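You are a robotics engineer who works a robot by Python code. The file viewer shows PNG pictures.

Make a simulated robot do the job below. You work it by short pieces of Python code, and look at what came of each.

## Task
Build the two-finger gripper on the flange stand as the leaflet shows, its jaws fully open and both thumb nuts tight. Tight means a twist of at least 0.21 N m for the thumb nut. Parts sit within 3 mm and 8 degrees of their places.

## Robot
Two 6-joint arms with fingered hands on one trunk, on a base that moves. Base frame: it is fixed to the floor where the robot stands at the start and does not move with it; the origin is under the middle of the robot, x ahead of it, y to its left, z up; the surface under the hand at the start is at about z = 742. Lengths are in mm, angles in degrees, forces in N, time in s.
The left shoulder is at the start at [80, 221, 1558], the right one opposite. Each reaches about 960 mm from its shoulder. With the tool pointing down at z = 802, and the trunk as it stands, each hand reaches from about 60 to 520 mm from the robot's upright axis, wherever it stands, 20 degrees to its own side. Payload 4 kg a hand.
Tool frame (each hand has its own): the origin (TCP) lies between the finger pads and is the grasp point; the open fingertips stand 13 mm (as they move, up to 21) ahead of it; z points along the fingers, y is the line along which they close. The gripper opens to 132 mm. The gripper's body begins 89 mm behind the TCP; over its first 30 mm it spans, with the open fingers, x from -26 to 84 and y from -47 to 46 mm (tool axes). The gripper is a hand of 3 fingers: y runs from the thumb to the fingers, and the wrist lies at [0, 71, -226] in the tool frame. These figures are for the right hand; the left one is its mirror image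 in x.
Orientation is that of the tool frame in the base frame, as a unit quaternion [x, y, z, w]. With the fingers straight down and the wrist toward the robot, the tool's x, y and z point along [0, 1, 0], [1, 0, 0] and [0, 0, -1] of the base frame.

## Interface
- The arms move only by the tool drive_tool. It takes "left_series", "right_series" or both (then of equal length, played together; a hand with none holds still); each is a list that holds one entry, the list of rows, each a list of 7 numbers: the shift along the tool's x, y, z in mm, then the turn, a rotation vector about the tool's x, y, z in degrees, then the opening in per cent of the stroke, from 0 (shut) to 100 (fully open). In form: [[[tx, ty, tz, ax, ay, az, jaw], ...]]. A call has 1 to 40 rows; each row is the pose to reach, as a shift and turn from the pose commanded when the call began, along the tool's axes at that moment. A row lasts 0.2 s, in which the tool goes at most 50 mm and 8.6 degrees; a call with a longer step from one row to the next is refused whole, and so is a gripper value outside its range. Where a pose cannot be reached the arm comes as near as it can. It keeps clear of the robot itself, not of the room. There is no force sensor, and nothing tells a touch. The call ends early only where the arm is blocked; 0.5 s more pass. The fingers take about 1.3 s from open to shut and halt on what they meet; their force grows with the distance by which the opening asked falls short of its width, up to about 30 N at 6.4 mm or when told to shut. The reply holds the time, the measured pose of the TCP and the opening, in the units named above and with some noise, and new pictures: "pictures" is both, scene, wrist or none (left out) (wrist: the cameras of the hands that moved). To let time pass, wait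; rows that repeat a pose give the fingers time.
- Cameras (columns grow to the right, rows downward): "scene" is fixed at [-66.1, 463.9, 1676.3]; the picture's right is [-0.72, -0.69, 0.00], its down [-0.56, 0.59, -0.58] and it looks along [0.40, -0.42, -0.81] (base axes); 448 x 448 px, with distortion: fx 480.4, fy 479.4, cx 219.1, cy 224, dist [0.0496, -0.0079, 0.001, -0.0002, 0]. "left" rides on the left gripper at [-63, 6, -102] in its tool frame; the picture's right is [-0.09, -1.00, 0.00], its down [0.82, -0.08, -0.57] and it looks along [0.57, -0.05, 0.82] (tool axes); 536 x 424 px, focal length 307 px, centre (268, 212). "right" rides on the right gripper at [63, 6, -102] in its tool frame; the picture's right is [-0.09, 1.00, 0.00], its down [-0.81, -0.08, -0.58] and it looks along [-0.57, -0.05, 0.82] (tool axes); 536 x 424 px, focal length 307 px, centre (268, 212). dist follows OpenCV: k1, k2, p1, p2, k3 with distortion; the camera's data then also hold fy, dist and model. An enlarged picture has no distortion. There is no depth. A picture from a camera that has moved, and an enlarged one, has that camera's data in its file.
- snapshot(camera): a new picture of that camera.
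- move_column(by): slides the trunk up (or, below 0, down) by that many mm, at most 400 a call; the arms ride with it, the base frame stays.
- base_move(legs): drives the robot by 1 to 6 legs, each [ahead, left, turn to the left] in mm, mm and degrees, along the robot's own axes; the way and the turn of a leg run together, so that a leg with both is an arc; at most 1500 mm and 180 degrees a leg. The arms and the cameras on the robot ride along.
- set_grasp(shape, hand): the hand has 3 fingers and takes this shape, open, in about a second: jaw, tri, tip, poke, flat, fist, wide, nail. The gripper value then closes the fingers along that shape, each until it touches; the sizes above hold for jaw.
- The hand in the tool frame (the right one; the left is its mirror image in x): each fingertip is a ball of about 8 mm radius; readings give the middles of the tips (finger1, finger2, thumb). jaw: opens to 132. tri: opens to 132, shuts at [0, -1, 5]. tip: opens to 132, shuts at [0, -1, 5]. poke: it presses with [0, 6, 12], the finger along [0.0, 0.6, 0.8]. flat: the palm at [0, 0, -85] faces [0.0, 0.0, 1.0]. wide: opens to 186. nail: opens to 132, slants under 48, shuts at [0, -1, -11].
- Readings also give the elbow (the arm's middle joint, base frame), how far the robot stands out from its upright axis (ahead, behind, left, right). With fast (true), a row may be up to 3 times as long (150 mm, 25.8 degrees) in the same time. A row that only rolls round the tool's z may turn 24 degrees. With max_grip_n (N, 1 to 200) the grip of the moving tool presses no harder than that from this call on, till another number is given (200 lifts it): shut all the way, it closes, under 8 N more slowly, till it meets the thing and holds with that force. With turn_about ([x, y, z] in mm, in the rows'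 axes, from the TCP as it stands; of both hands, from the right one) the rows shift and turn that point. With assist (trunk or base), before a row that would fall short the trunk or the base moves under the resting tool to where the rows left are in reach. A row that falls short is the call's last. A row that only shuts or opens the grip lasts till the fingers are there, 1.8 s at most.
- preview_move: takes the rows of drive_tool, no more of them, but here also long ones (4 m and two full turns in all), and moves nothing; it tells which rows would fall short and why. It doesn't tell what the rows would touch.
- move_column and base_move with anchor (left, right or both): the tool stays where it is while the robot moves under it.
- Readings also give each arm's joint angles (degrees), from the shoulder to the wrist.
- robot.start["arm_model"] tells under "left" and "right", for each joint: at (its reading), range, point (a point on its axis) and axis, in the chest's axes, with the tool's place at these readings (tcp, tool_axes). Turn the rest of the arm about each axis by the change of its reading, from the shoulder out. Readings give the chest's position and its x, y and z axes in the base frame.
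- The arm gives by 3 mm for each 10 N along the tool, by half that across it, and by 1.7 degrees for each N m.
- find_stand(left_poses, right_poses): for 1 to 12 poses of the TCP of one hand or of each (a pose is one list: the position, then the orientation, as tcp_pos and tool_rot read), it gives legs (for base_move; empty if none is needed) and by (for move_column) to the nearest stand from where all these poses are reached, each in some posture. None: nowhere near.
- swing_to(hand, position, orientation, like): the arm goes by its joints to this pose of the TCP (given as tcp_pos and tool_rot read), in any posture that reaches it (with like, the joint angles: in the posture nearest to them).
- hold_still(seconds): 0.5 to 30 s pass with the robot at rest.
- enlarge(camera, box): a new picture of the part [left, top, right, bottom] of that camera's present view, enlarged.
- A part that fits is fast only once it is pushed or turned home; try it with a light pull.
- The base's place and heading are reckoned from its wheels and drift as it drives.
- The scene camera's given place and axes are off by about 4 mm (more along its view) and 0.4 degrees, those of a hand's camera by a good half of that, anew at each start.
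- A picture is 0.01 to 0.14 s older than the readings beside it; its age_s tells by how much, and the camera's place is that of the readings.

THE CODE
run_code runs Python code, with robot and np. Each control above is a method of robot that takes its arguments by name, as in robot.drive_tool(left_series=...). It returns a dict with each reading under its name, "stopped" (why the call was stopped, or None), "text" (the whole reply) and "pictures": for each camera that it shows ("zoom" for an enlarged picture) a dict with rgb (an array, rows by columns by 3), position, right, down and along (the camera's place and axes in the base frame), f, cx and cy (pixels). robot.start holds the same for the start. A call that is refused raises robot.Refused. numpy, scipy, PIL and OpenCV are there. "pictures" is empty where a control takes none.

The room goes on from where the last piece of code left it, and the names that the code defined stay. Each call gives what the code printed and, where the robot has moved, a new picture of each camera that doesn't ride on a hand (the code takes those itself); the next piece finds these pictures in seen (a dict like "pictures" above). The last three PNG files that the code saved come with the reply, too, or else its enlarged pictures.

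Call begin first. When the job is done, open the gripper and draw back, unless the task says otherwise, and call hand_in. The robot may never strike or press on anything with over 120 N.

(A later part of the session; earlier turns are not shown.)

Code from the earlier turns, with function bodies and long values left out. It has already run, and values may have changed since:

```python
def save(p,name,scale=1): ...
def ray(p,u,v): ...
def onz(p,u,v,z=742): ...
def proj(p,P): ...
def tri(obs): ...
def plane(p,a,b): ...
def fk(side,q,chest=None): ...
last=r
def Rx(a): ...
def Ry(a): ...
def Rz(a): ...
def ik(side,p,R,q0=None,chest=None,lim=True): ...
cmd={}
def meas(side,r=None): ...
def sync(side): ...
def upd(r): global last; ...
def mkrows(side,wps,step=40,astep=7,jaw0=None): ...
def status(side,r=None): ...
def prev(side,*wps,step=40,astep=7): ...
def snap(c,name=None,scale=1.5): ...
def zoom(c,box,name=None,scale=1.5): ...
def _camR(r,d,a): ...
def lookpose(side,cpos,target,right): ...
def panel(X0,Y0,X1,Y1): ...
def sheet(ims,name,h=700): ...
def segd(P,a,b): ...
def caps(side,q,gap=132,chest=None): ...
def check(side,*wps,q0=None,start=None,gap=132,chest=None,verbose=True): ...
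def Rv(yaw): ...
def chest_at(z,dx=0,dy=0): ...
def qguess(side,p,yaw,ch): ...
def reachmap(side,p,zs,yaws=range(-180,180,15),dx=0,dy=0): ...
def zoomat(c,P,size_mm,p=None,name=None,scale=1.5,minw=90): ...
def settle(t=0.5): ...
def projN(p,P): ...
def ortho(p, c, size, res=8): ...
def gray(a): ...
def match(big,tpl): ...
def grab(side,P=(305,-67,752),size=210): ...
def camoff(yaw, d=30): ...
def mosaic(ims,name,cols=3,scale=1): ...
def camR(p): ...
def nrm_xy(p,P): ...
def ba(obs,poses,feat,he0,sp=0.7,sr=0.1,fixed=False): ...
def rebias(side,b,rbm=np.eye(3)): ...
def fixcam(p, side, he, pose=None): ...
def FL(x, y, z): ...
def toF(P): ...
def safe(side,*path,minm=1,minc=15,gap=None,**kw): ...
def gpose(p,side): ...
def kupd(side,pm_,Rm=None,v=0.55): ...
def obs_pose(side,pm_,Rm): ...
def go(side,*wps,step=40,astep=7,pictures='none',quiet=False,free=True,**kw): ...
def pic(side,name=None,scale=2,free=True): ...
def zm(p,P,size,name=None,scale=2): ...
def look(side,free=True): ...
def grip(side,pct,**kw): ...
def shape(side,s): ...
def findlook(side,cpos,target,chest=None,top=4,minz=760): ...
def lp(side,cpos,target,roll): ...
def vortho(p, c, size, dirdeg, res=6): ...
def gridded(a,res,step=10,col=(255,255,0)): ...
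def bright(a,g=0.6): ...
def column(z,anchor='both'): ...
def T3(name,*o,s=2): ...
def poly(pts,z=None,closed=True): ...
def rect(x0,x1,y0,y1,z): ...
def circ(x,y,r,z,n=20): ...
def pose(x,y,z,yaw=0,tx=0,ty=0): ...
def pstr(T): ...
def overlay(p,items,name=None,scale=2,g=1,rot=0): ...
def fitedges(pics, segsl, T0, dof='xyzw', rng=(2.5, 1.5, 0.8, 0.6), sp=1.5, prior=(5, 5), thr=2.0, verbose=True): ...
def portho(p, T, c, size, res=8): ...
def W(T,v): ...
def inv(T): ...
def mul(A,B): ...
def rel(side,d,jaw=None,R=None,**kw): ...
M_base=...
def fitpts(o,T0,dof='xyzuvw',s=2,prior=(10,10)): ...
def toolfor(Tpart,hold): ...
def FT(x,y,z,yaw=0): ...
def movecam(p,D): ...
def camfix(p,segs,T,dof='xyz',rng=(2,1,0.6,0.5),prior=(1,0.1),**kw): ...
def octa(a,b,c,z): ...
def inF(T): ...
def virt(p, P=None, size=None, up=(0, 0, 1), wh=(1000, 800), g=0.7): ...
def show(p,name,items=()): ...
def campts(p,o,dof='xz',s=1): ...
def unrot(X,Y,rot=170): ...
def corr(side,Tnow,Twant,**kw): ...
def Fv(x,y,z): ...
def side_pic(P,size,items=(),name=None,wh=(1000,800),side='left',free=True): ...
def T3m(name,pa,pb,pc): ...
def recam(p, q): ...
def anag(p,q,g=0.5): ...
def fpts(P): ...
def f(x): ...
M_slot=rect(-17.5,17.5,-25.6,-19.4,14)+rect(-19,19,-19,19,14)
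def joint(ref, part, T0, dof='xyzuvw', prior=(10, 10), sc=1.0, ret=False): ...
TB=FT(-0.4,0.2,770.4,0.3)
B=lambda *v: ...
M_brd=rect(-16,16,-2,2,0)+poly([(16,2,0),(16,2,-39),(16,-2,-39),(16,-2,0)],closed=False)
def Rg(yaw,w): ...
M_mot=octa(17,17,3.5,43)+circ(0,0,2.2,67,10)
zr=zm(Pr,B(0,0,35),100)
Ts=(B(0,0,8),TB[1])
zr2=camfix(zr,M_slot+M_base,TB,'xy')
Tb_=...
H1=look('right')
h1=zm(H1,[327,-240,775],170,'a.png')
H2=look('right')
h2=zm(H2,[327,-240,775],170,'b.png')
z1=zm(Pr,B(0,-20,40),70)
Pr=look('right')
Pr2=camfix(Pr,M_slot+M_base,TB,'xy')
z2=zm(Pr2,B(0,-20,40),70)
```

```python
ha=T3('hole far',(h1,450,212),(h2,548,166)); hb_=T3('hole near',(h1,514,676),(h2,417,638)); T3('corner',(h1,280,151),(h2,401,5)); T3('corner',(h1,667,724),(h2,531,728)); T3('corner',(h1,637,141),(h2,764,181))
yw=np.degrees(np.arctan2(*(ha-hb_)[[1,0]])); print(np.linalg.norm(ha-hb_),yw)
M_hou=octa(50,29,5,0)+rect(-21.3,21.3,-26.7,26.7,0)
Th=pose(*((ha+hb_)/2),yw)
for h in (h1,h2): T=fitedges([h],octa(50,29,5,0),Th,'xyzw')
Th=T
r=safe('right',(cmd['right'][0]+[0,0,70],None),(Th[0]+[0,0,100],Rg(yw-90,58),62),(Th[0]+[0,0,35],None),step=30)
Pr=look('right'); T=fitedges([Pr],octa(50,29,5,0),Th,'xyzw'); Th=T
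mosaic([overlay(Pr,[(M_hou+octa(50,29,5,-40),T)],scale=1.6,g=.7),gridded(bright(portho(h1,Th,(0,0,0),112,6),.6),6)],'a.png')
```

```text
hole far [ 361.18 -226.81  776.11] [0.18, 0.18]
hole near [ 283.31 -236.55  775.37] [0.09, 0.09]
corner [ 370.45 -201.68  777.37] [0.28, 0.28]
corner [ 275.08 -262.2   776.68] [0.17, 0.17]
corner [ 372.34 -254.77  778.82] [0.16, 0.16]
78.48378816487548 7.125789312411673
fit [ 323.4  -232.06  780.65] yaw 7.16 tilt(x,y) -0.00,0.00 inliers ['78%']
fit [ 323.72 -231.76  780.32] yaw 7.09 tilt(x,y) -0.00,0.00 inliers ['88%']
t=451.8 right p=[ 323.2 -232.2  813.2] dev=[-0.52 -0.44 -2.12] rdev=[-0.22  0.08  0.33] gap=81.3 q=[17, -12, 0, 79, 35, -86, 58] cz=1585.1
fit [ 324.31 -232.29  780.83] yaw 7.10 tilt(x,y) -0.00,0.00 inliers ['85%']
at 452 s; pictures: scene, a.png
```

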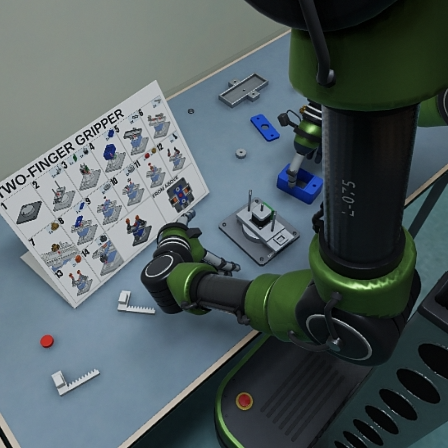

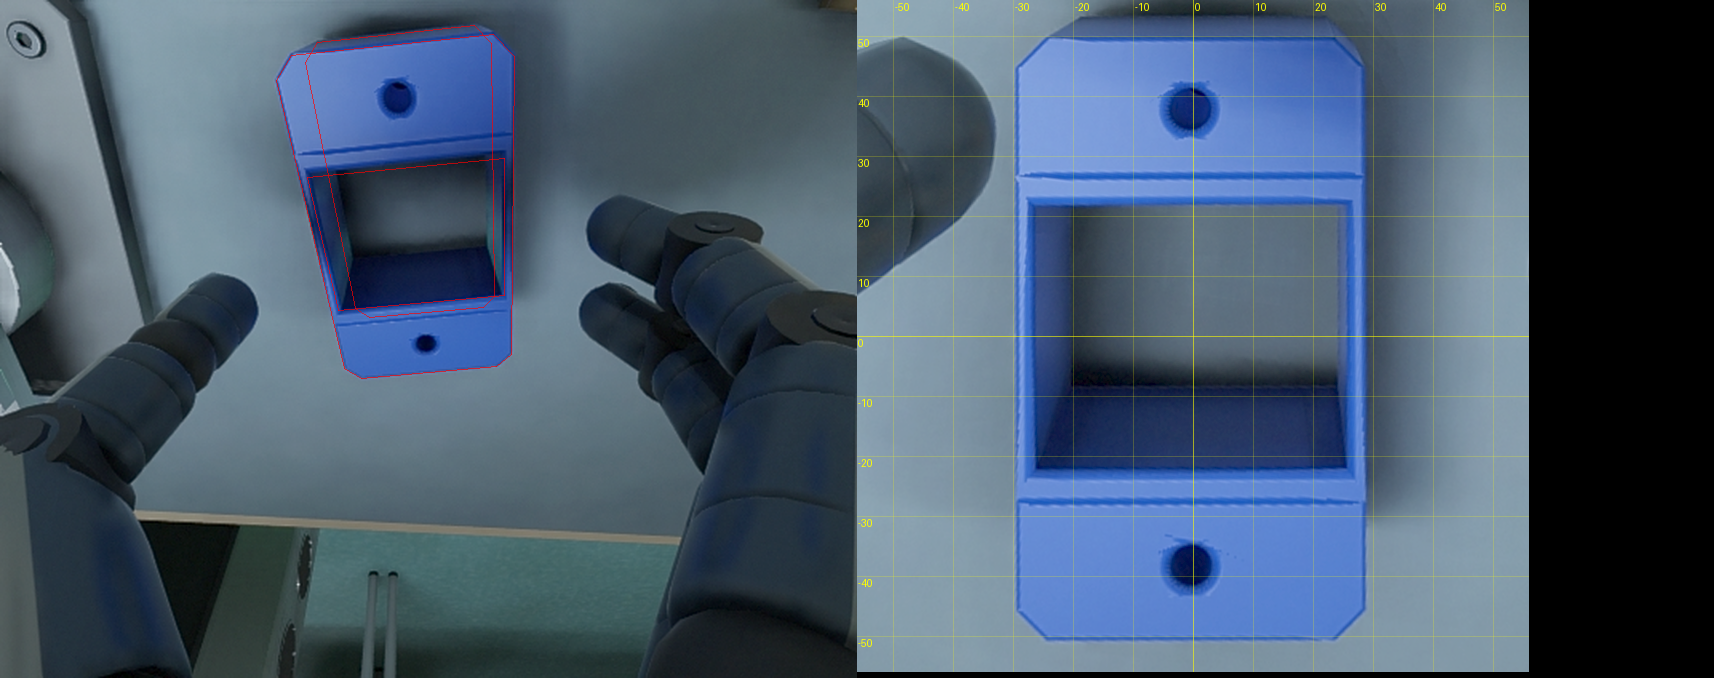

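```python
go('right',(Th[0]+[0,0,-8],Rg(7.1-90,58)),step=12)
grip('right',0,max_grip_n=22)
rel('right',[0,0,20],step=6)
Pr=look('right'); T=fitedges([Pr],octa(50,29,5,0),(Th[0]+[0,0,20],Th[1]),'xyzuvw',prior=(2,1)); HH=mul(inv(Pr['tool']),T)
Tw=(B(0,0,90+7+39),TB[1])
r=safe('right',(cmd['right'][0]+[0,0,125],None),toolfor((B(0,0,90+22+39),TB[1]),HH),toolfor(Tw,HH),step=25)
Pr=look('right'); zr=Pr
M_hb=poly([(50,24,-39),(45,29,-39),(-45,29,-39),(-50,24,-39)],closed=False)
M_studs=sum([poly([(x-3,0,20),(x-3,0,89),(x-2,0,90),(x+2,0,90),(x+3,0,89),(x+3,0,20)],closed=False) for x in(38,-38)],[])
overlay(zr,[(M_hou+M_hb,Tw),(M_base+M_mot[:0],TB),(M_mot,Ts)],'a.png',g=.7)
ul=side_pic(B(0,0,105),130,[(M_hou+M_hb,Tw),(M_studs,TB)],'b.png')
```

```text
t=453.5 right p=[ 325.3 -231.   772.5] dev=[ 0.99  1.29 -0.33] rdev=[-0.1  -0.03  0.24] gap=81.3 q=[16, -8, 0, 67, 36, -79, 53] cz=1584.6
 grip 0 gap 52.6 [[11.7, 34.7, 5.1], [-12.5, 34.7, 4.2], [-0.5, -34.0, 3.7]] 
t=456.4 right p=[ 322.5 -230.8  794. ] dev=[-1.81  1.49  1.17] rdev=[-0.1  -0.03  0.24] gap=52.6 q=[16, -10, 0, 73, 35, -83, 56] cz=1584.5
fit [ 322.83 -233.06  803.51] yaw 7.17 tilt(x,y) 0.42,-0.48 inliers ['97%']
t=460.0 right p=[311.8 -62.8 896.7] dev=[-0.27  0.35  0.36] rdev=[ 0.18  0.1  -0.04] gap=52.6 q=[-22, -19, 0, 100, 37, -66, 106] cz=1584.5
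at 461 s; pictures: scene, a.png, b.png
```

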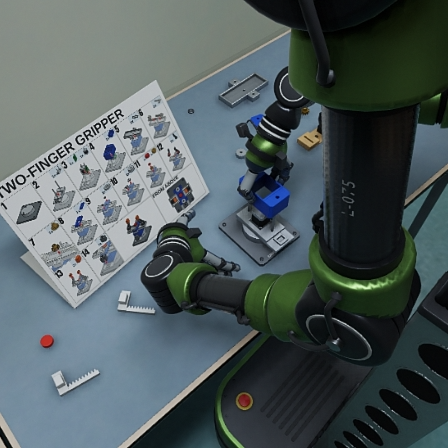

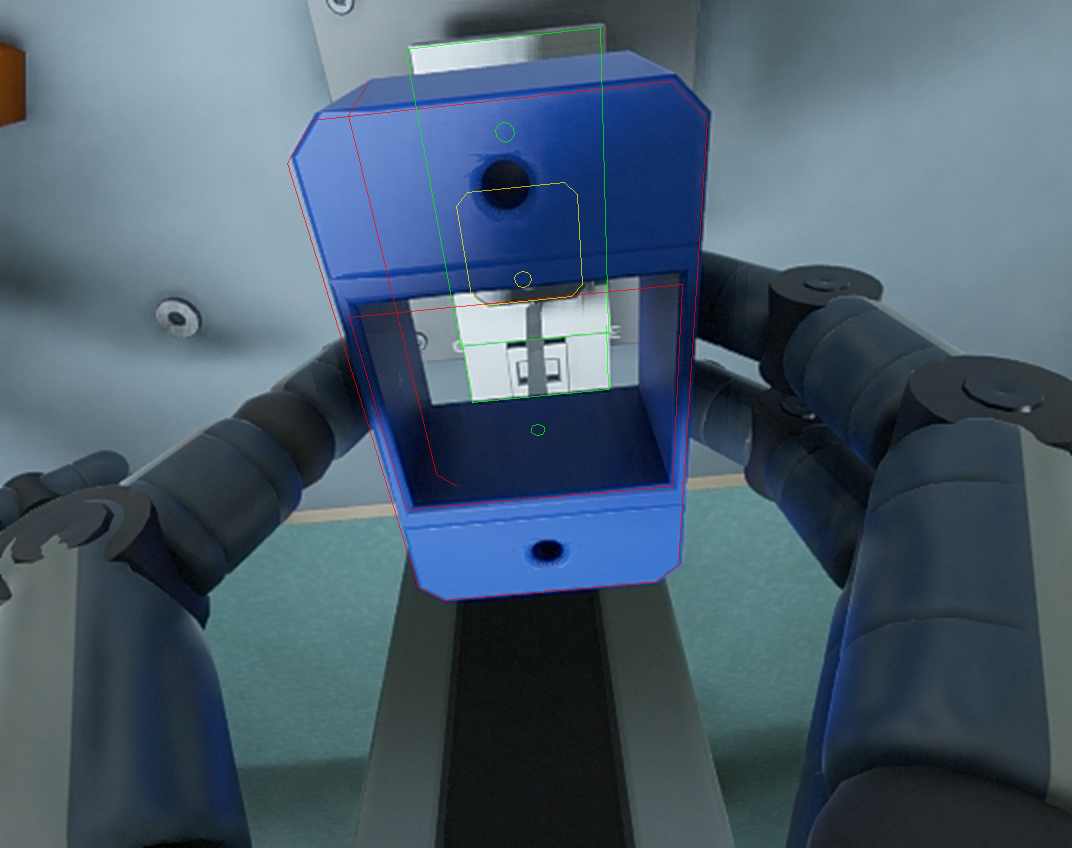

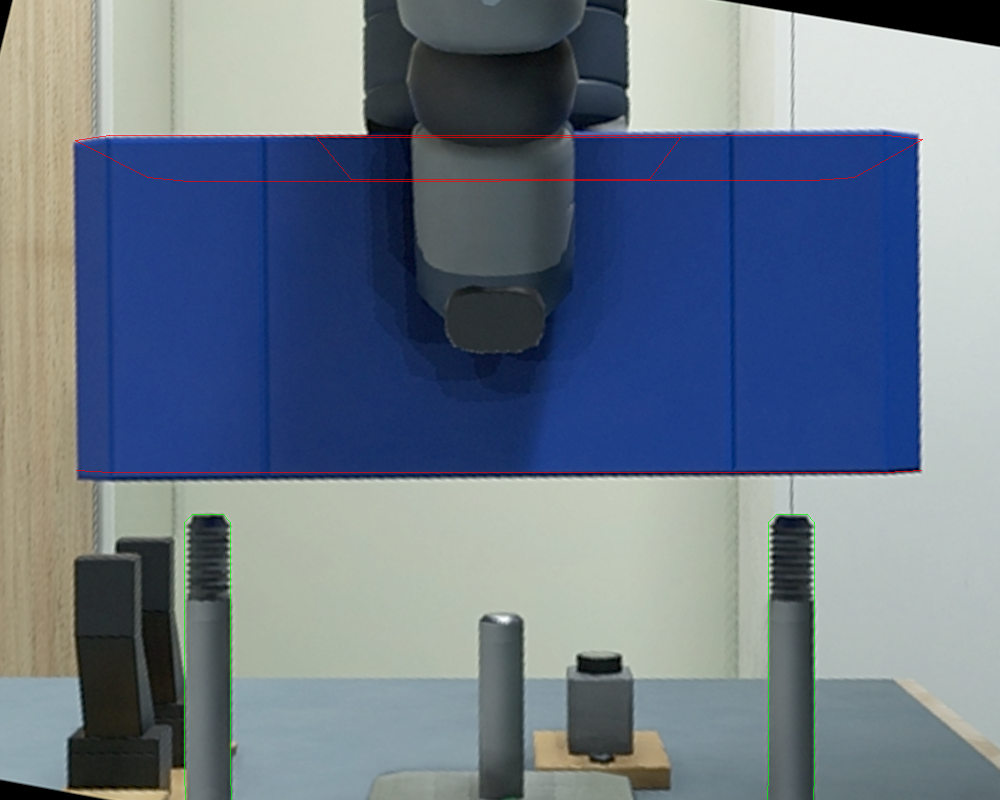

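```python
ref=[(ul,1,B(38,0,90),(208,515)),(ul,1,B(-38,0,90),(791,515)),(zr,2,B(50,29,14),(409,46)),(zr,2,B(50,-29,14),(604,24)),(zr,2,B(-80,29,8),(472,401)),(zr,2,B(-80,-29,8),(610,387))]
part=[(ul,1,(50,24,0),(75,141)),(ul,1,(-50,24,0),(918,134)),(ul,1,(50,24,-40),(78,479)),(ul,1,(-50,24,-40),(920,472)),(zr,2,(50,24,0),(319,112)),(zr,2,(50,-24,0),(675,73)),(zr,2,(45,29,0),(291,160)),(zr,2,(45,-29,0),(711,113)),(zr,2,(-50,24,0),(445,600)),(zr,2,(-50,-24,0),(662,581)),(zr,2,(50,24,-40),(370,80)),(zr,2,(50,-24,-40),(627,50))]
T=joint(ref,part,Tw); print('bottom centre in B',mul(inv(TB),(W(T,(0,0,-40)),T[1]))[0])
HH=mul(inv(joint.cams[1]['tool']),T)
Tw=(B(0,0,90+2+40),TB[1]); corr('right',T,Tw,step=2,astep=2)
M_hb=poly([(50,24,-40),(45,29,-40),(-45,29,-40),(-50,24,-40)],closed=False)+poly([(50,24,-40),(50,-24,-40)],closed=False)
Pr=look('right'); zr=zm(Pr,B(20,0,100),130); zr2=camfix(zr,rect(-50,50,-29,29,14)[1:2]+poly([(50,29),(35,29)],14,False)+poly([(50,-29),(35,-29)],14,False)+poly([(-50,29),(-80,29),(-80,-29),(-50,-29)],8,False),TB,'xy')
overlay(zr2,[(M_hou+M_hb,Tw),(M_base,TB)],'a.png',g=.7)
ul=side_pic(B(0,0,100),120,[(M_hou+M_hb,Tw),(M_studs,TB)],'b.png',wh=(1000,500))
```

```text
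F: [ -0.29   0.21 906.7 ] yaw 0.40 tilt(x,y) 0.48,0.46 | cams [[-0.1, 0.9, 0.0], [-0.7, 0.7, 0.3]] | res [0.1, 0.2, 0.4, 0.2, 1.0, 0.4, 0.0, 0.1, 0.1, 0.1, 0.5, 0.1, 0.4, 0.3, 0.6, 0.6, 0.1, 0.1]
bottom centre in B [-0.21  0.35 96.3 ]
t=462.0 right p=[313.5 -63.2 891.6] dev=[ 1.25  0.49 -0.53] rdev=[ 0.02 -0.15 -0.03] gap=52.6 q=[-23, -19, 0, 99, 37, -65, 106] cz=1584.5
camfix [-0.01 -0.03  0.  ] [0. 0. 0.]
at 463 s; pictures: scene, a.png, b.png
```

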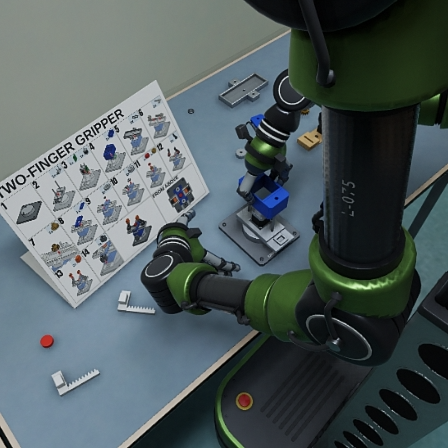

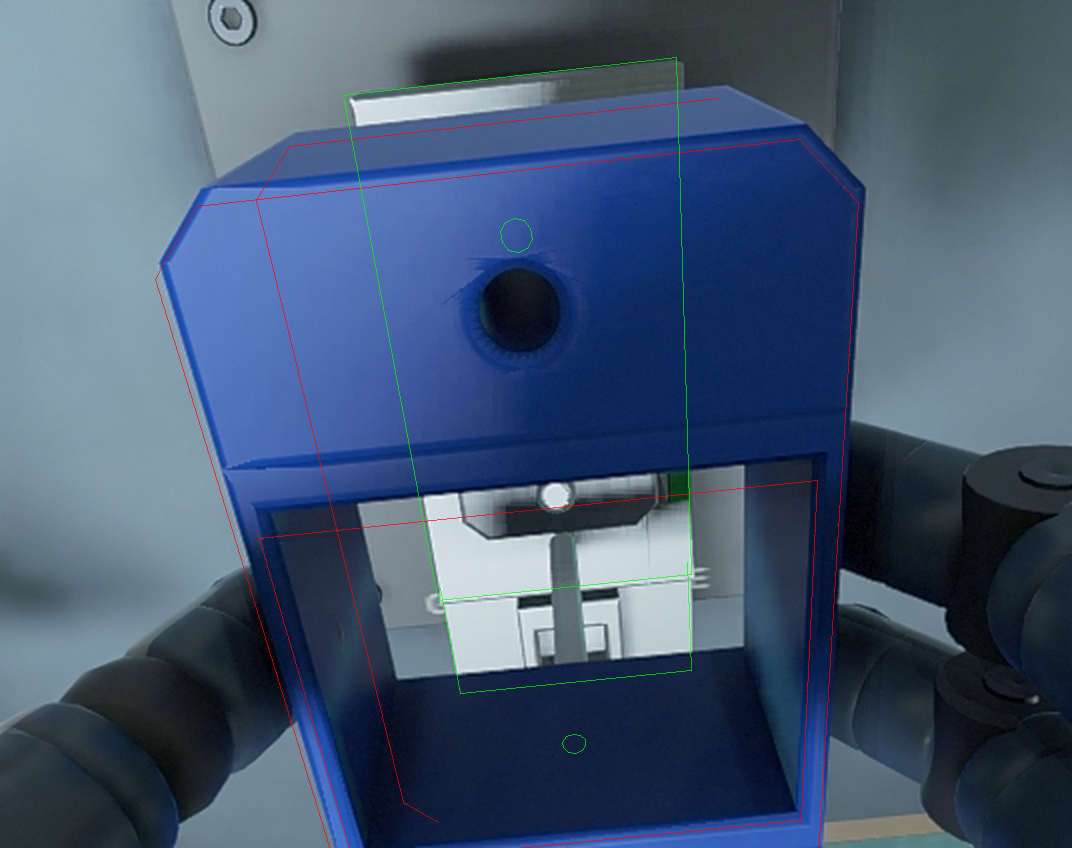

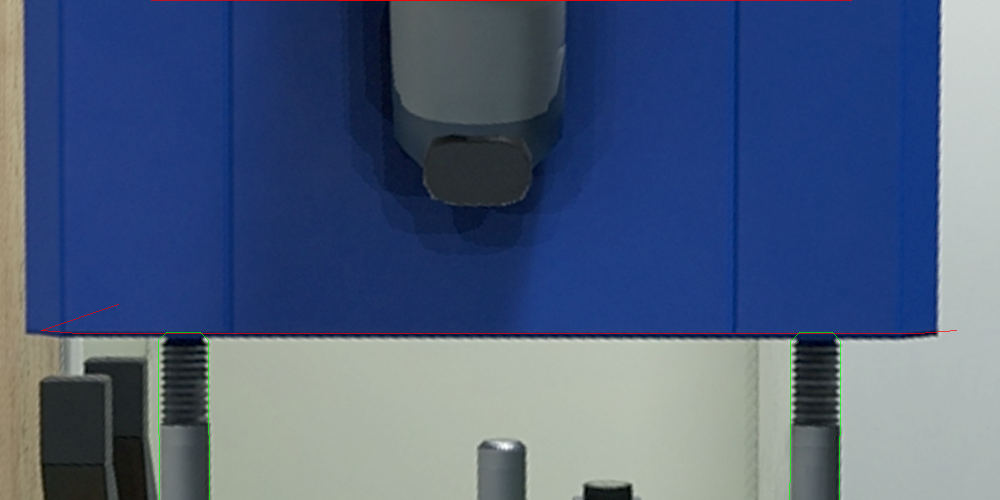

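```python
rel('right',Fv(-1.7,0.2,0),quiet=True)
ims=[]; zb=92
for dz in(0,-8,-20):
    if dz: rel('right',[0,0,dz],step=2,free=False)
    zb+=dz
    u=side_pic(B(0,0,85),120,wh=(900,450)); ims.append(overlay(u,[(M_hb,(B(0,0,zb+40),TB[1])),(M_studs,TB)],scale=1))
Pr=look('right',free=False); ims.append(overlay(Pr,[(M_hou,mul(Pr['tool'],HH))],scale=1.05,g=.7))
mosaic(ims,'a.png',2)
```

```text
t=465.4 right p=[310.8 -62.3 884.4] dev=[-0.25  0.63  0.65] rdev=[ 0.02 -0.1  -0.02] gap=52.6 q=[-23, -18, 0, 97, 37, -64, 106] cz=1584.5
t=468.4 right p=[310.9 -63.  864. ] dev=[-0.15 -0.07  0.25] rdev=[ 0.02 -0.1  -0.02] gap=52.6 q=[-23, -18, 0, 93, 38, -61, 103] cz=1584.5
at 469 s; pictures: scene, a.png
```

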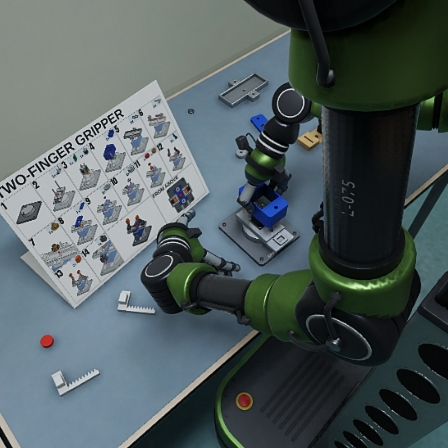

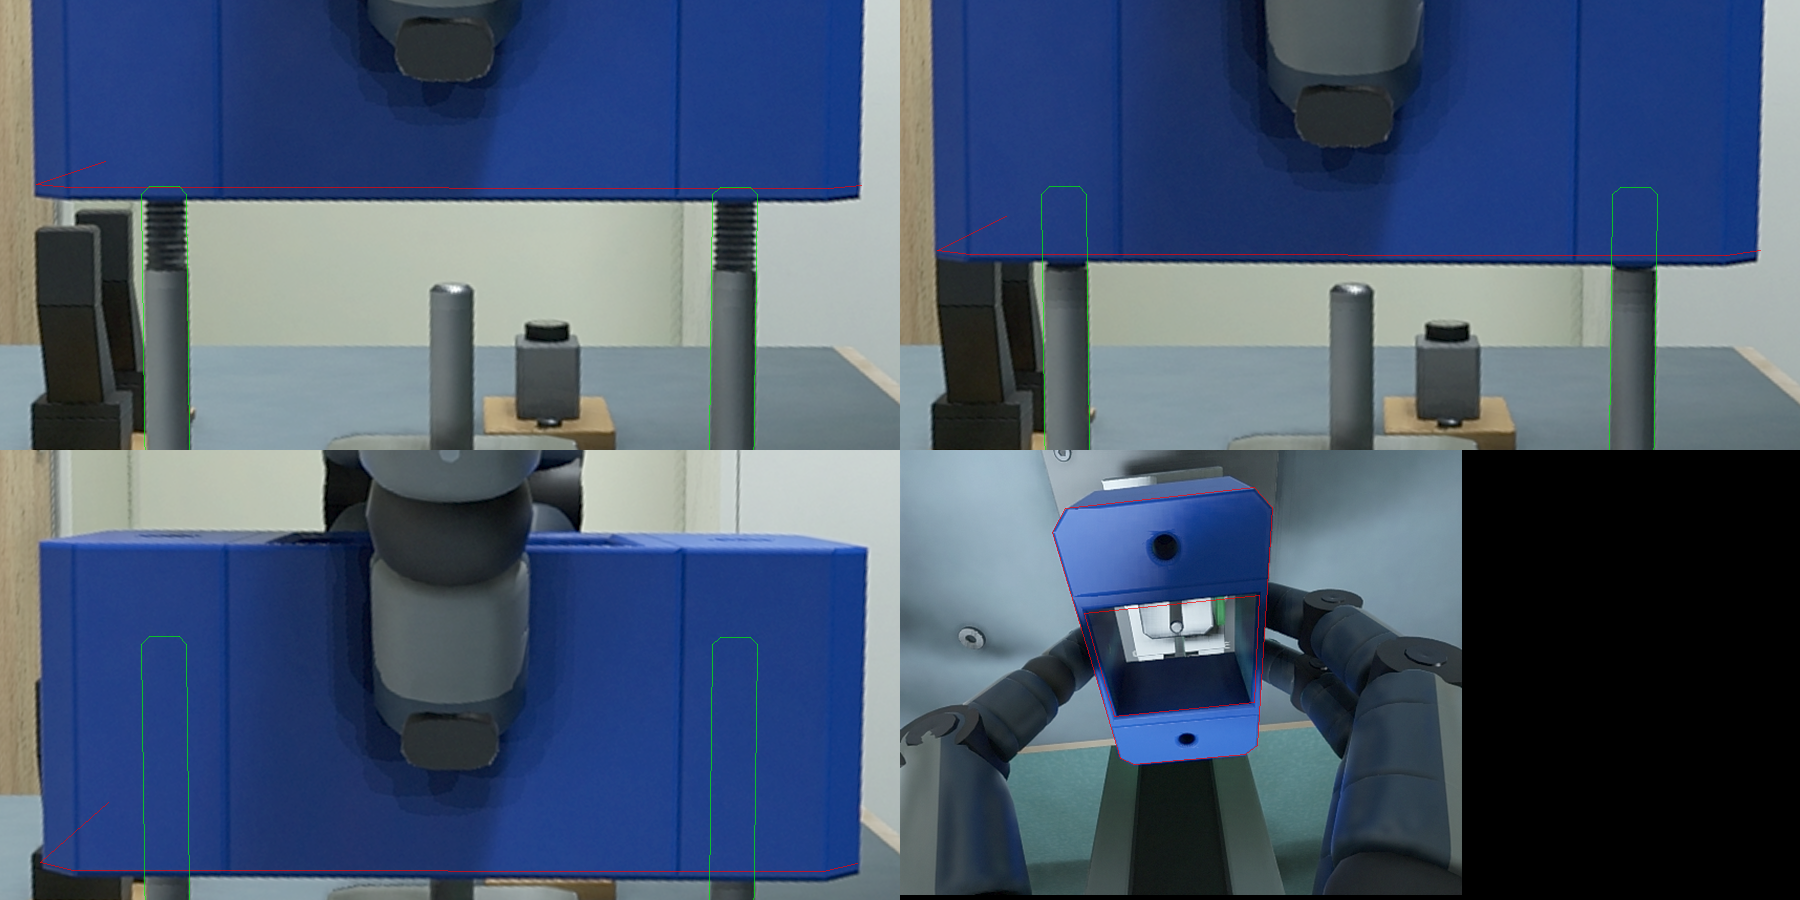

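```python
ims=[]
for dz in(-13,-8):
    rel('right',[0,0,dz],step=2,free=False); zb+=dz
    Pr=look('right',free=False); z=zm(Pr,B(0,0,zb+15),90); ims.append(overlay(z,[(M_hou,mul(Pr['tool'],HH))],scale=1.5,g=.7))
mosaic(ims,'a.png',2)
```

```text
t=471.0 right p=[310.7 -62.6 850.5] dev=[-0.35  0.33 -0.25] rdev=[ 0.02 -0.1  -0.02] gap=52.6 q=[-23, -17, 0, 90, 39, -60, 102] cz=1584.5
t=472.6 right p=[312.1 -62.2 844.2] dev=[1.05 0.73 1.45] rdev=[-0.09 -0.1  -0.02] gap=52.6 q=[-23, -16, 0, 88, 39, -59, 101] cz=1584.5
at 473 s; pictures: scene, a.png
```

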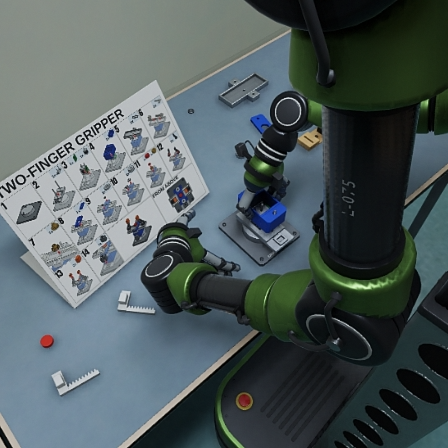

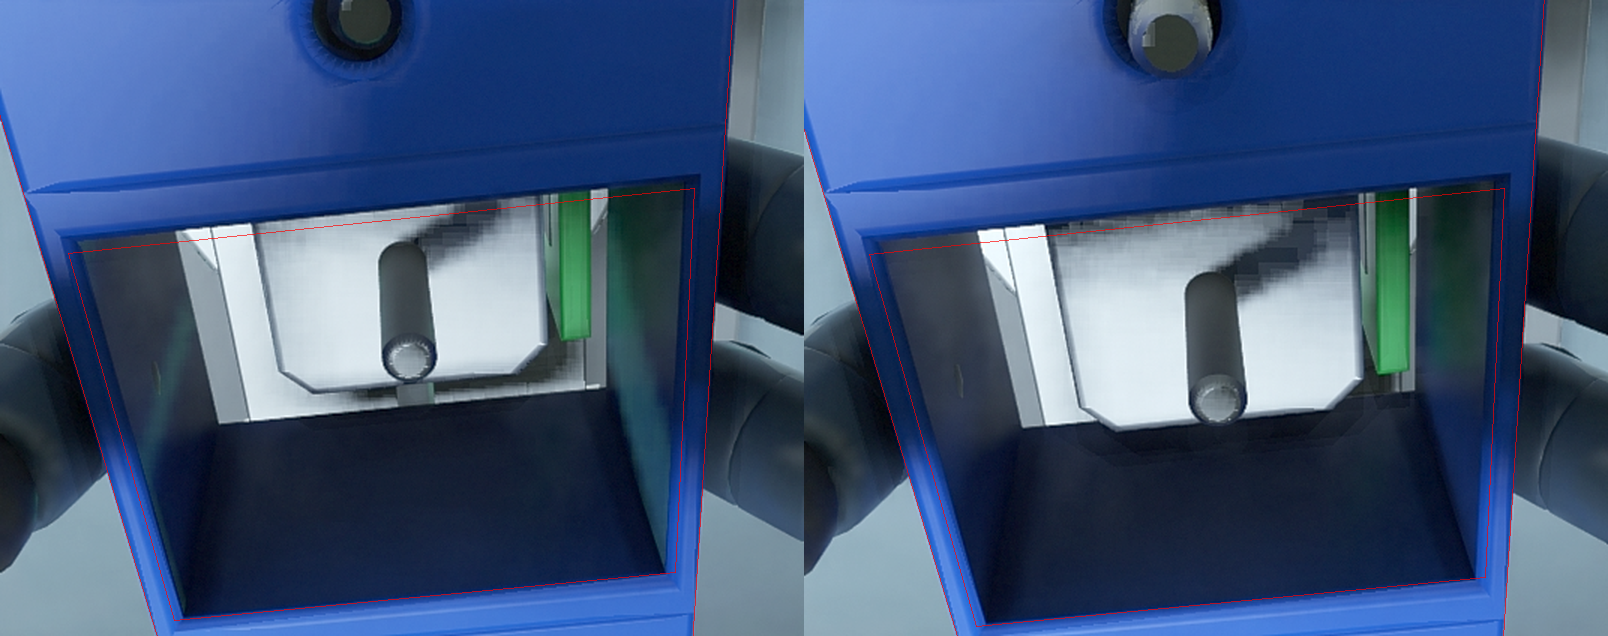

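```python
rel('right',[0,0,-26],step=3,free=False); rel('right',[0,0,-5],step=1.5,free=False)
u=side_pic(B(-10,0,45),150,[(M_hb+M_hou,(B(0,0,54),TB[1])),(M_studs+M_base,TB)],'a.png')
```

```text
t=475.3 right p=[310.5 -62.4 817.7] dev=[-0.55  0.53  0.95] rdev=[ 0.02 -0.1  -0.02] gap=52.6 q=[-24, -14, 0, 82, 41, -55, 98] cz=1584.6
t=476.3 right p=[311.3 -61.7 816.5] dev=[0.25 1.23 4.75] rdev=[ 0.13 -0.22 -0.02] gap=52.9 q=[-23, -14, 0, 81, 42, -55, 97] cz=1585.3
at 477 s; pictures: scene, a.png
```

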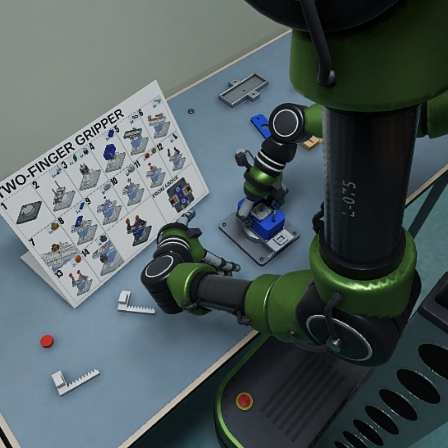

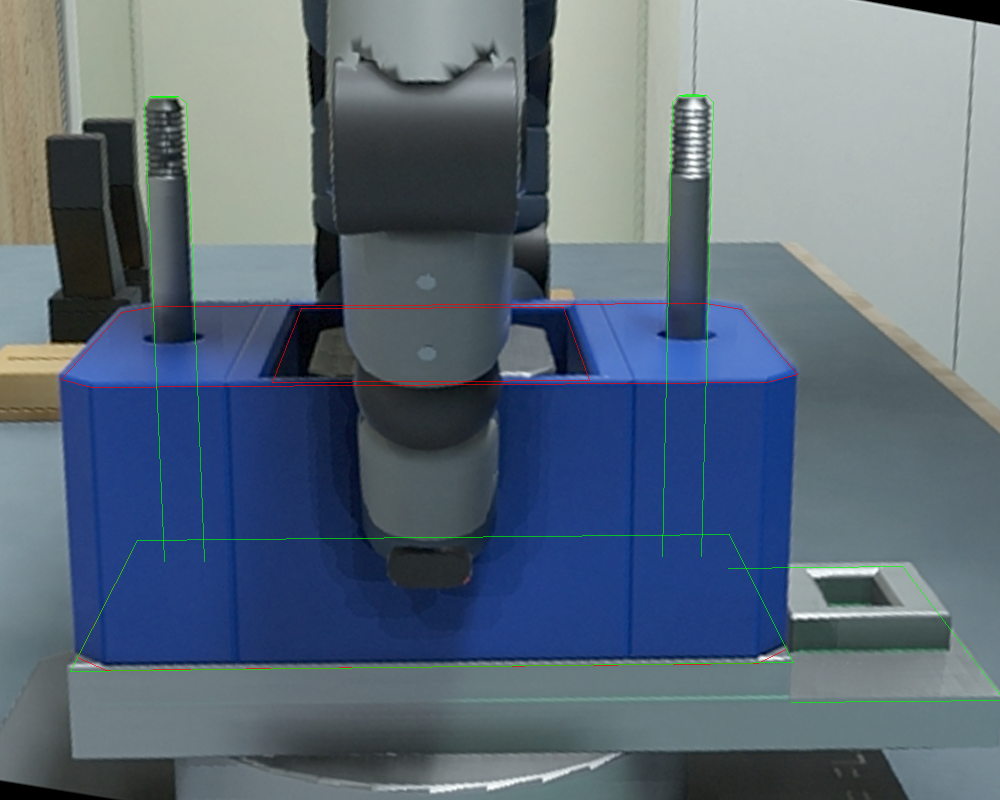

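```python
rel('right',[0,0,3.5],step=2,free=False,quiet=True); grip('right',64)
rel('right',[0,0,20],step=10,quiet=True)
r=safe('right',(cmd['right'][0]+[0,0,75],None),([400,-200,915],Rv(-115),100),([500,-300,900],Rv(-135)))
r=column(1360)
V=[]
for cp,tg,rt in [([660,-410,990],[675,-412,750],[0,-1,0]),([590,-440,940],[675,-412,750],[0.3,-1,0])]:
    pp,RR_=lookpose('right',np.array(cp,float),tg,rt)
    r=safe('right',(pp,RR_),quiet=True)
    if r is not None: V.append(look('right')); V[-1]['z']=zm(V[-1],[675,-412,755],190,'ab'[len(V)-1]+'.png')
```

```text
grip 64 gap 82.3 [[12.5, 50.7, 4.5], [-12.0, 50.4, 5.5], [0.3, -51.0, 4.5]] 
t=482.7 right p=[ 496.6 -301.4  899.7] dev=[-3.4 -1.4 -0.3] rdev=[ 0.19  0.17 -0.03] gap=131.8 q=[20, 3, 0, 79, 39, -68, 105] cz=1585.0
column [0.6, -0.3, 1360.9] None []
t=487.0 left p=[322.   84.4 848.8] dev=[-0.65 -0.03  0.89] rdev=[0.04 0.1  0.07] gap=131.6 q=[11, -33, 0, 125, 61, -60, 152] cz=1361.0
t=487.0 right p=[ 499.2 -301.9  900.4] dev=[-0.8 -1.9  0.4] rdev=[0.15 0.06 0.08] gap=131.8 q=[20, 6, 0, 114, 36, -98, 127] cz=1361.0
at 492 s; pictures: scene, a.png, b.png
```

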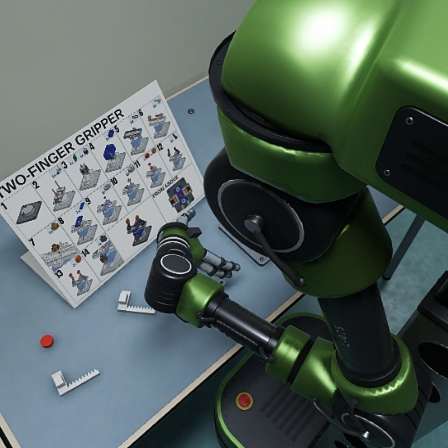

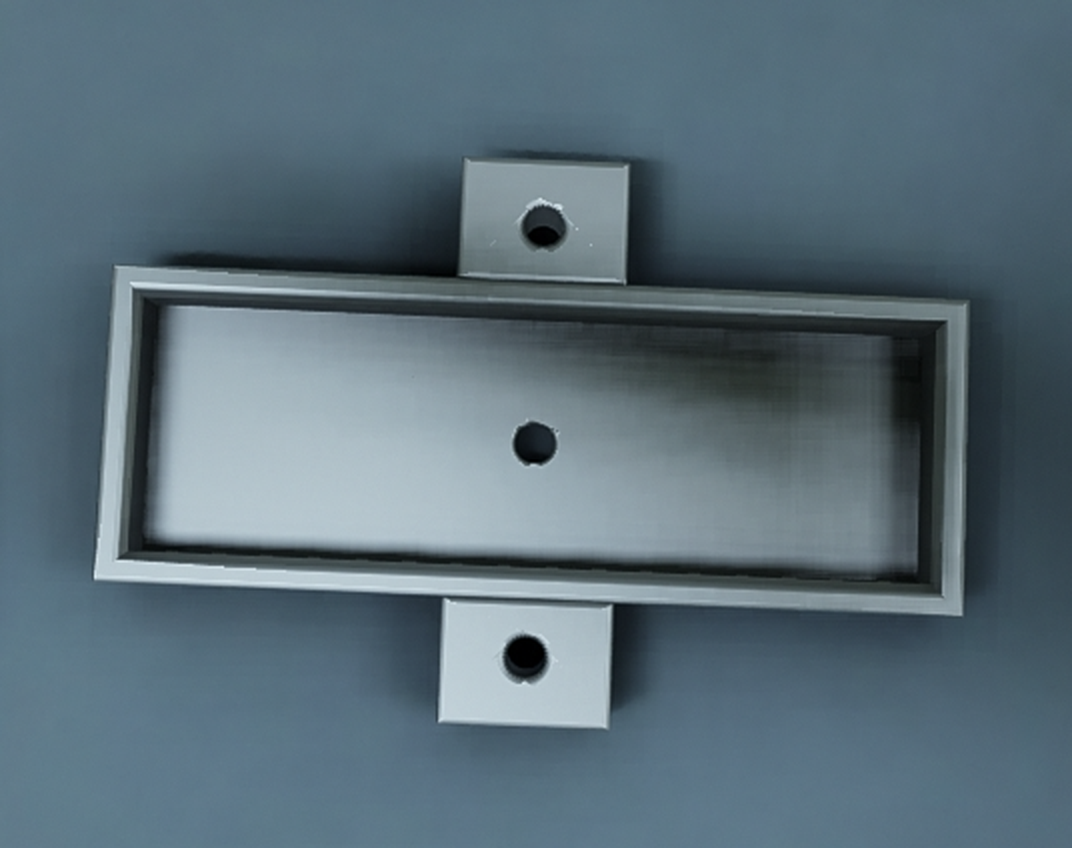

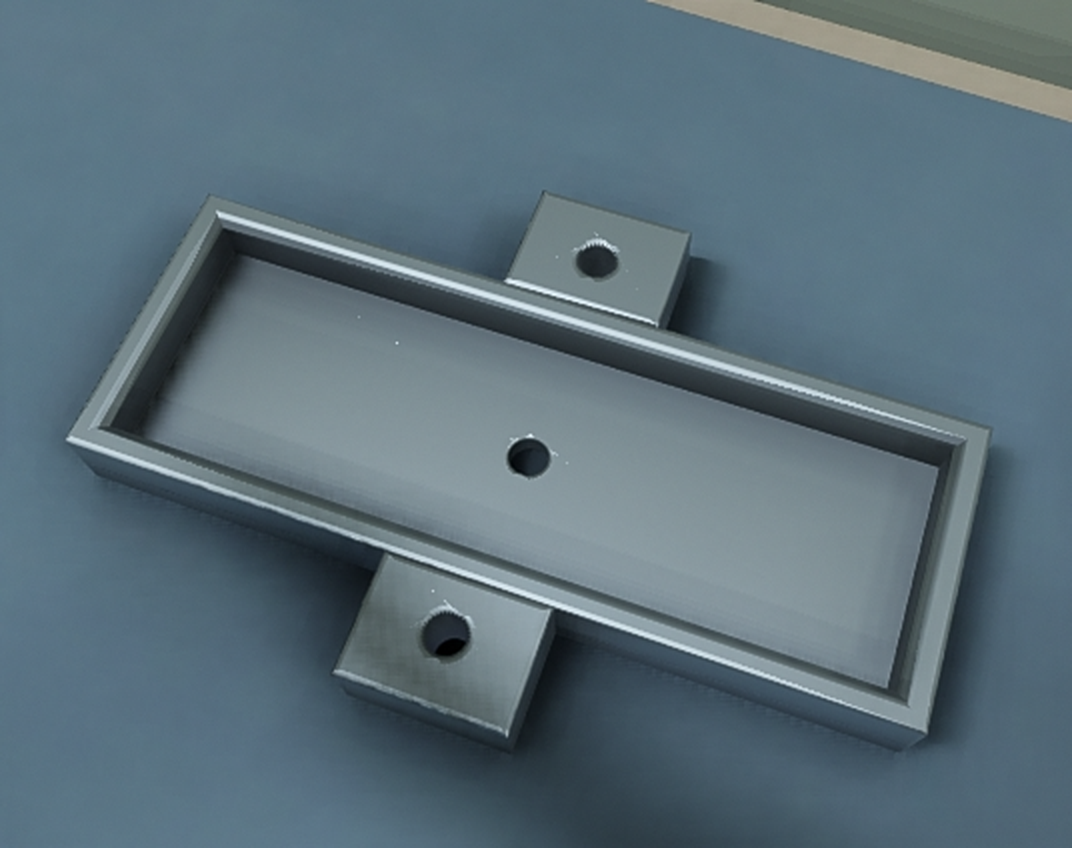

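```python
a,b=[v['z'] for v in V]
c1=T3('fl',(a,115,265),(b,210,195));c2=T3('fr',(a,969,300),(b,992,429));c3=T3('nr',(a,963,616),(b,926,733));c4=T3('nl',(a,94,579),(b,66,439))
T3('ear nl',(a,438,722),(b,333,672));T3('ear nr',(a,609,729),(b,508,738));T3('ear fl',(a,464,157),(b,544,192));T3('hole c',(a,535,443),(b,529,457));T3('hole n',(a,525,658),(b,446,635));T3('hole f',(a,544,227),(b,597,260))
print(np.linalg.norm(c1-c2),np.linalg.norm(c2-c3))
ctr=(c1+c2+c3+c4)/4; yw=np.degrees(np.arctan2(*(c1+c4-c2-c3)[[1,0]]))-90; print(ctr,yw)
Tr=pose(ctr[0],ctr[1],ctr[2],yw)
print('ear foot',mul(inv(Tr),(onz(b,512/2,751/2,741.5),np.eye(3)))[0],'corner foot',mul(inv(Tr),(onz(b,903/2,750/2,741.5),np.eye(3)))[0])
mosaic([gridded(bright(portho(a,Tr,(0,0,0),160,9),.7),9,5)[250:1190]],'a.png')
```

```text
fl [ 703.34 -337.16  756.67] [0.19, 0.19]
fr [ 697.02 -489.32  754.61] [0.01, 0.01]
nr [ 640.87 -486.65  754.98] [0.03, 0.03]
nl [ 647.93 -334.21  756.13] [0.26, 0.26]
ear nl [ 622.93 -394.33  755.61] [0.17, 0.17]
ear nr [ 621.37 -424.23  753.97] [0.12, 0.12]
ear fl [ 722.88 -398.99  755.93] [0.08, 0.08]
hole c [ 672.24 -411.49  745.9 ] [0.07, 0.07]
hole n [ 633.94 -409.6   755.38] [0.07, 0.07]
hole f [ 709.96 -413.3   756.87] [0.0, 0.0]
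152.30802036320287 56.214217478655215
[ 672.29 -411.84  755.6 ] -2.513642917813101
ear foot [-50.14 -14.55 -14.1 ] corner foot [-28.3  -76.13 -14.1 ]
at 492 s; pictures: a.png
```

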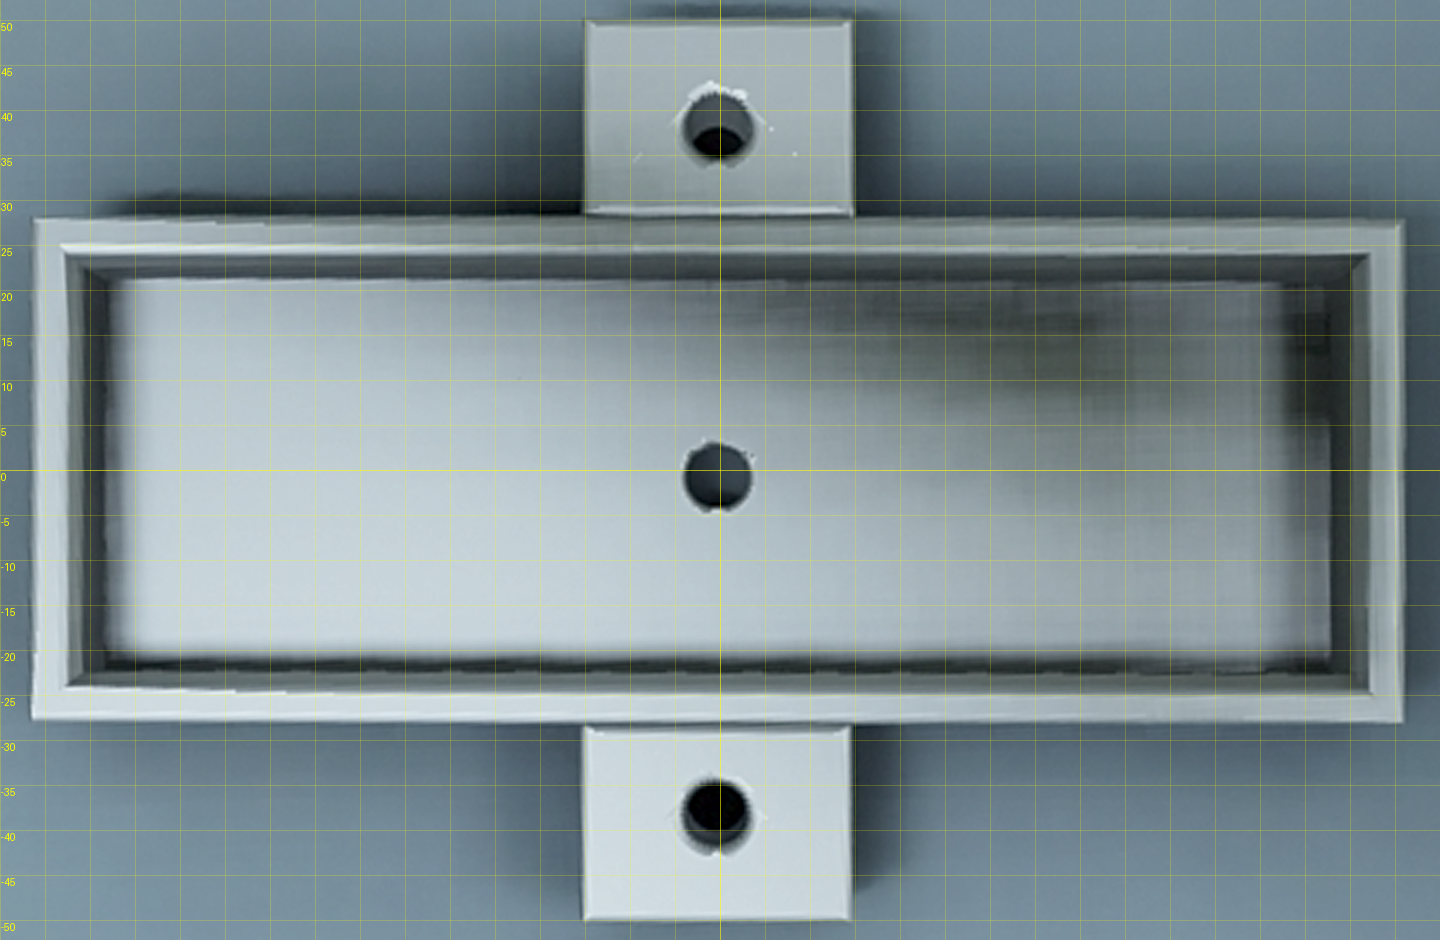

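```python
M_rail=rect(-28,28,-76.2,76.2,14)+poly([(28.5,15),(50,15),(50,-15),(28.5,-15)],14,False)+poly([(-28.5,15),(-50,15),(-50,-15),(-28.5,-15)],14,False)
Tr=pose(672.3,-411.8,741.5,-2.5)
r=safe('right',([640,-412,850],Rv(-165),90),(W(Tr,(0,0,45)),Rg(-182.5,100)))
Pr=look('right'); T=fitedges([Pr],M_rail,Tr,'xyzw'); overlay(Pr,[(M_rail,T)],'a.png',g=.7); print('tcp in part',mul(inv(T),Pr['tool'])[0],last['right_finger_gap'],last['right_fingertips'])
```

```text
t=496.6 right p=[ 670.7 -414.7  785.5] dev=[-1.6 -2.9 -1. ] rdev=[-0.02 -0.06 -0.09] gap=118.0 q=[20, 29, 0, 62, 14, -53, 158] cz=1360.7
fit [ 671.45 -411.58  740.7 ] yaw -2.66 tilt(x,y) -0.00,0.00 inliers ['71%']
tcp in part [ 0.38 -3.71 44.37] 118.0 [[12.2, 66.6, 5.0], [-11.2, 67.3, 4.2], [0.6, -68.5, 3.5]]
at 497 s; pictures: scene, a.png
```

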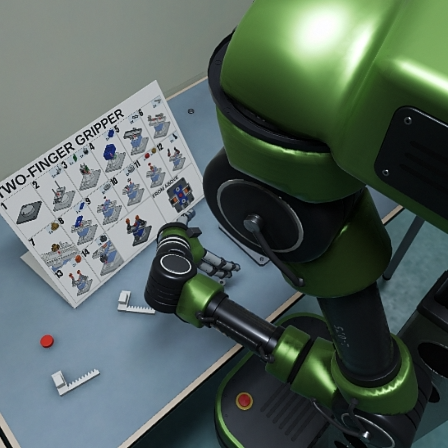

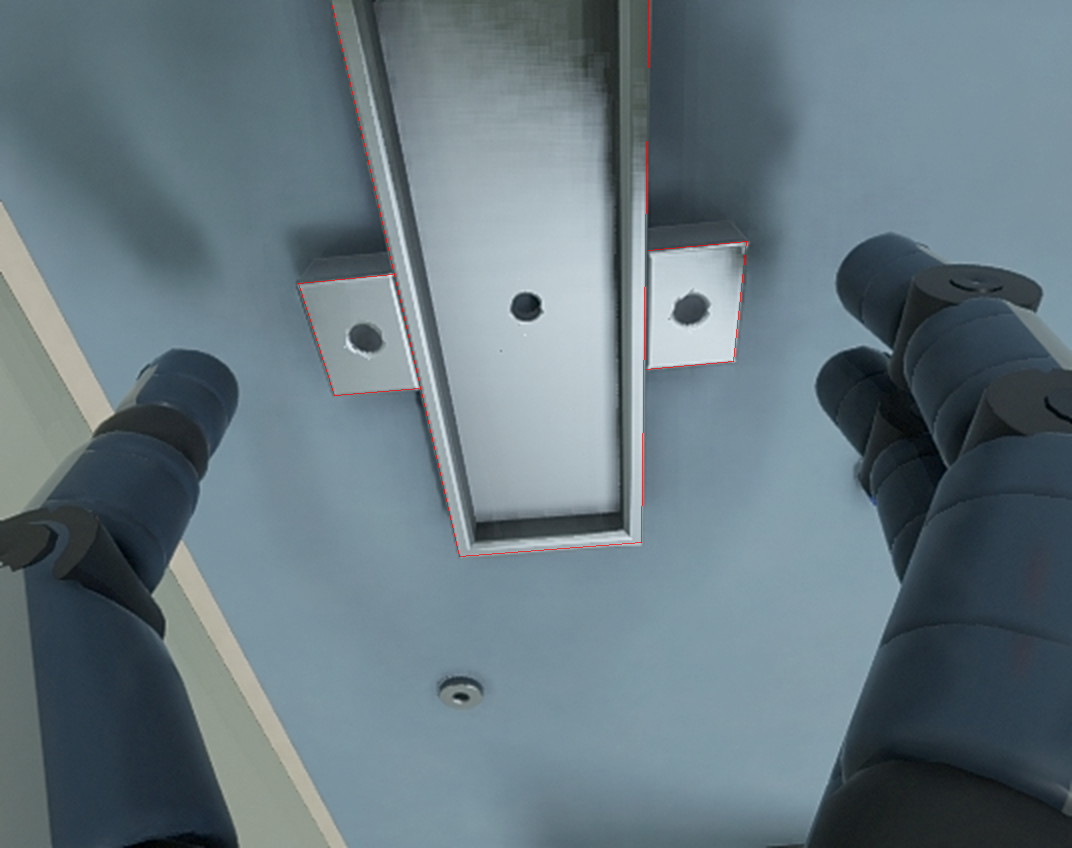

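```python
rel('right',T[1]@[-0.4,3.7,-28.2],step=8)
Pr=look('right'); T=fitedges([Pr],M_rail,T,'xyzw'); e=mul(inv(T),Pr['tool'])[0]; print('tcp in part',e)
if abs(e[1])>0.7 or abs(e[2]-16)>0.7: rel('right',T[1]@[0,-e[1],16-e[2]])
grip('right',0,max_grip_n=22)
rel('right',[0,0,20],step=5)
Pr=look('right'); T=fitedges([Pr],M_rail,(T[0]+[0,0,20],T[1]),'xyzuvw',prior=(2,1)); HR=mul(inv(Pr['tool']),T); print('tcp in part',mul(inv(T),Pr['tool'])[0]); overlay(Pr,[(M_rail,T)],'a.png',g=.7);
```

```text
t=498.4 right p=[ 671.6 -409.4  756.3] dev=[ 0.18  2.19 -0.57] rdev=[-0.08  0.05  0.06] gap=118.0 q=[20, 29, 0, 56, 14, -48, 157] cz=1360.7
fit [ 671.5  -412.1   741.89] yaw -2.50 tilt(x,y) -0.00,0.00 inliers ['63%']
tcp in part [ 0.2   1.41 14.84]
t=499.5 right p=[ 672.2 -413.   759.3] dev=[ 0.49 -0.89  1.41] rdev=[-0.07  0.06  0.04] gap=118.0 q=[20, 30, 0, 56, 15, -48, 156] cz=1360.7
 grip 0 gap 93.5 [[11.9, 56.8, 4.7], [-12.1, 56.3, 4.3], [0.4, -54.2, 4.2]] 
t=502.8 right p=[ 672.1 -410.8  780.5] dev=[0.28 1.51 2.29] rdev=[ 0.02 -0.19  0.03] gap=93.5 q=[20, 29, 0, 60, 14, -52, 158] cz=1360.7
fit [ 671.68 -411.    762.58] yaw -2.64 tilt(x,y) -0.91,0.07 inliers ['62%']
tcp in part [ 0.5  -0.82 16.54]
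at 503 s; pictures: scene, a.png
```

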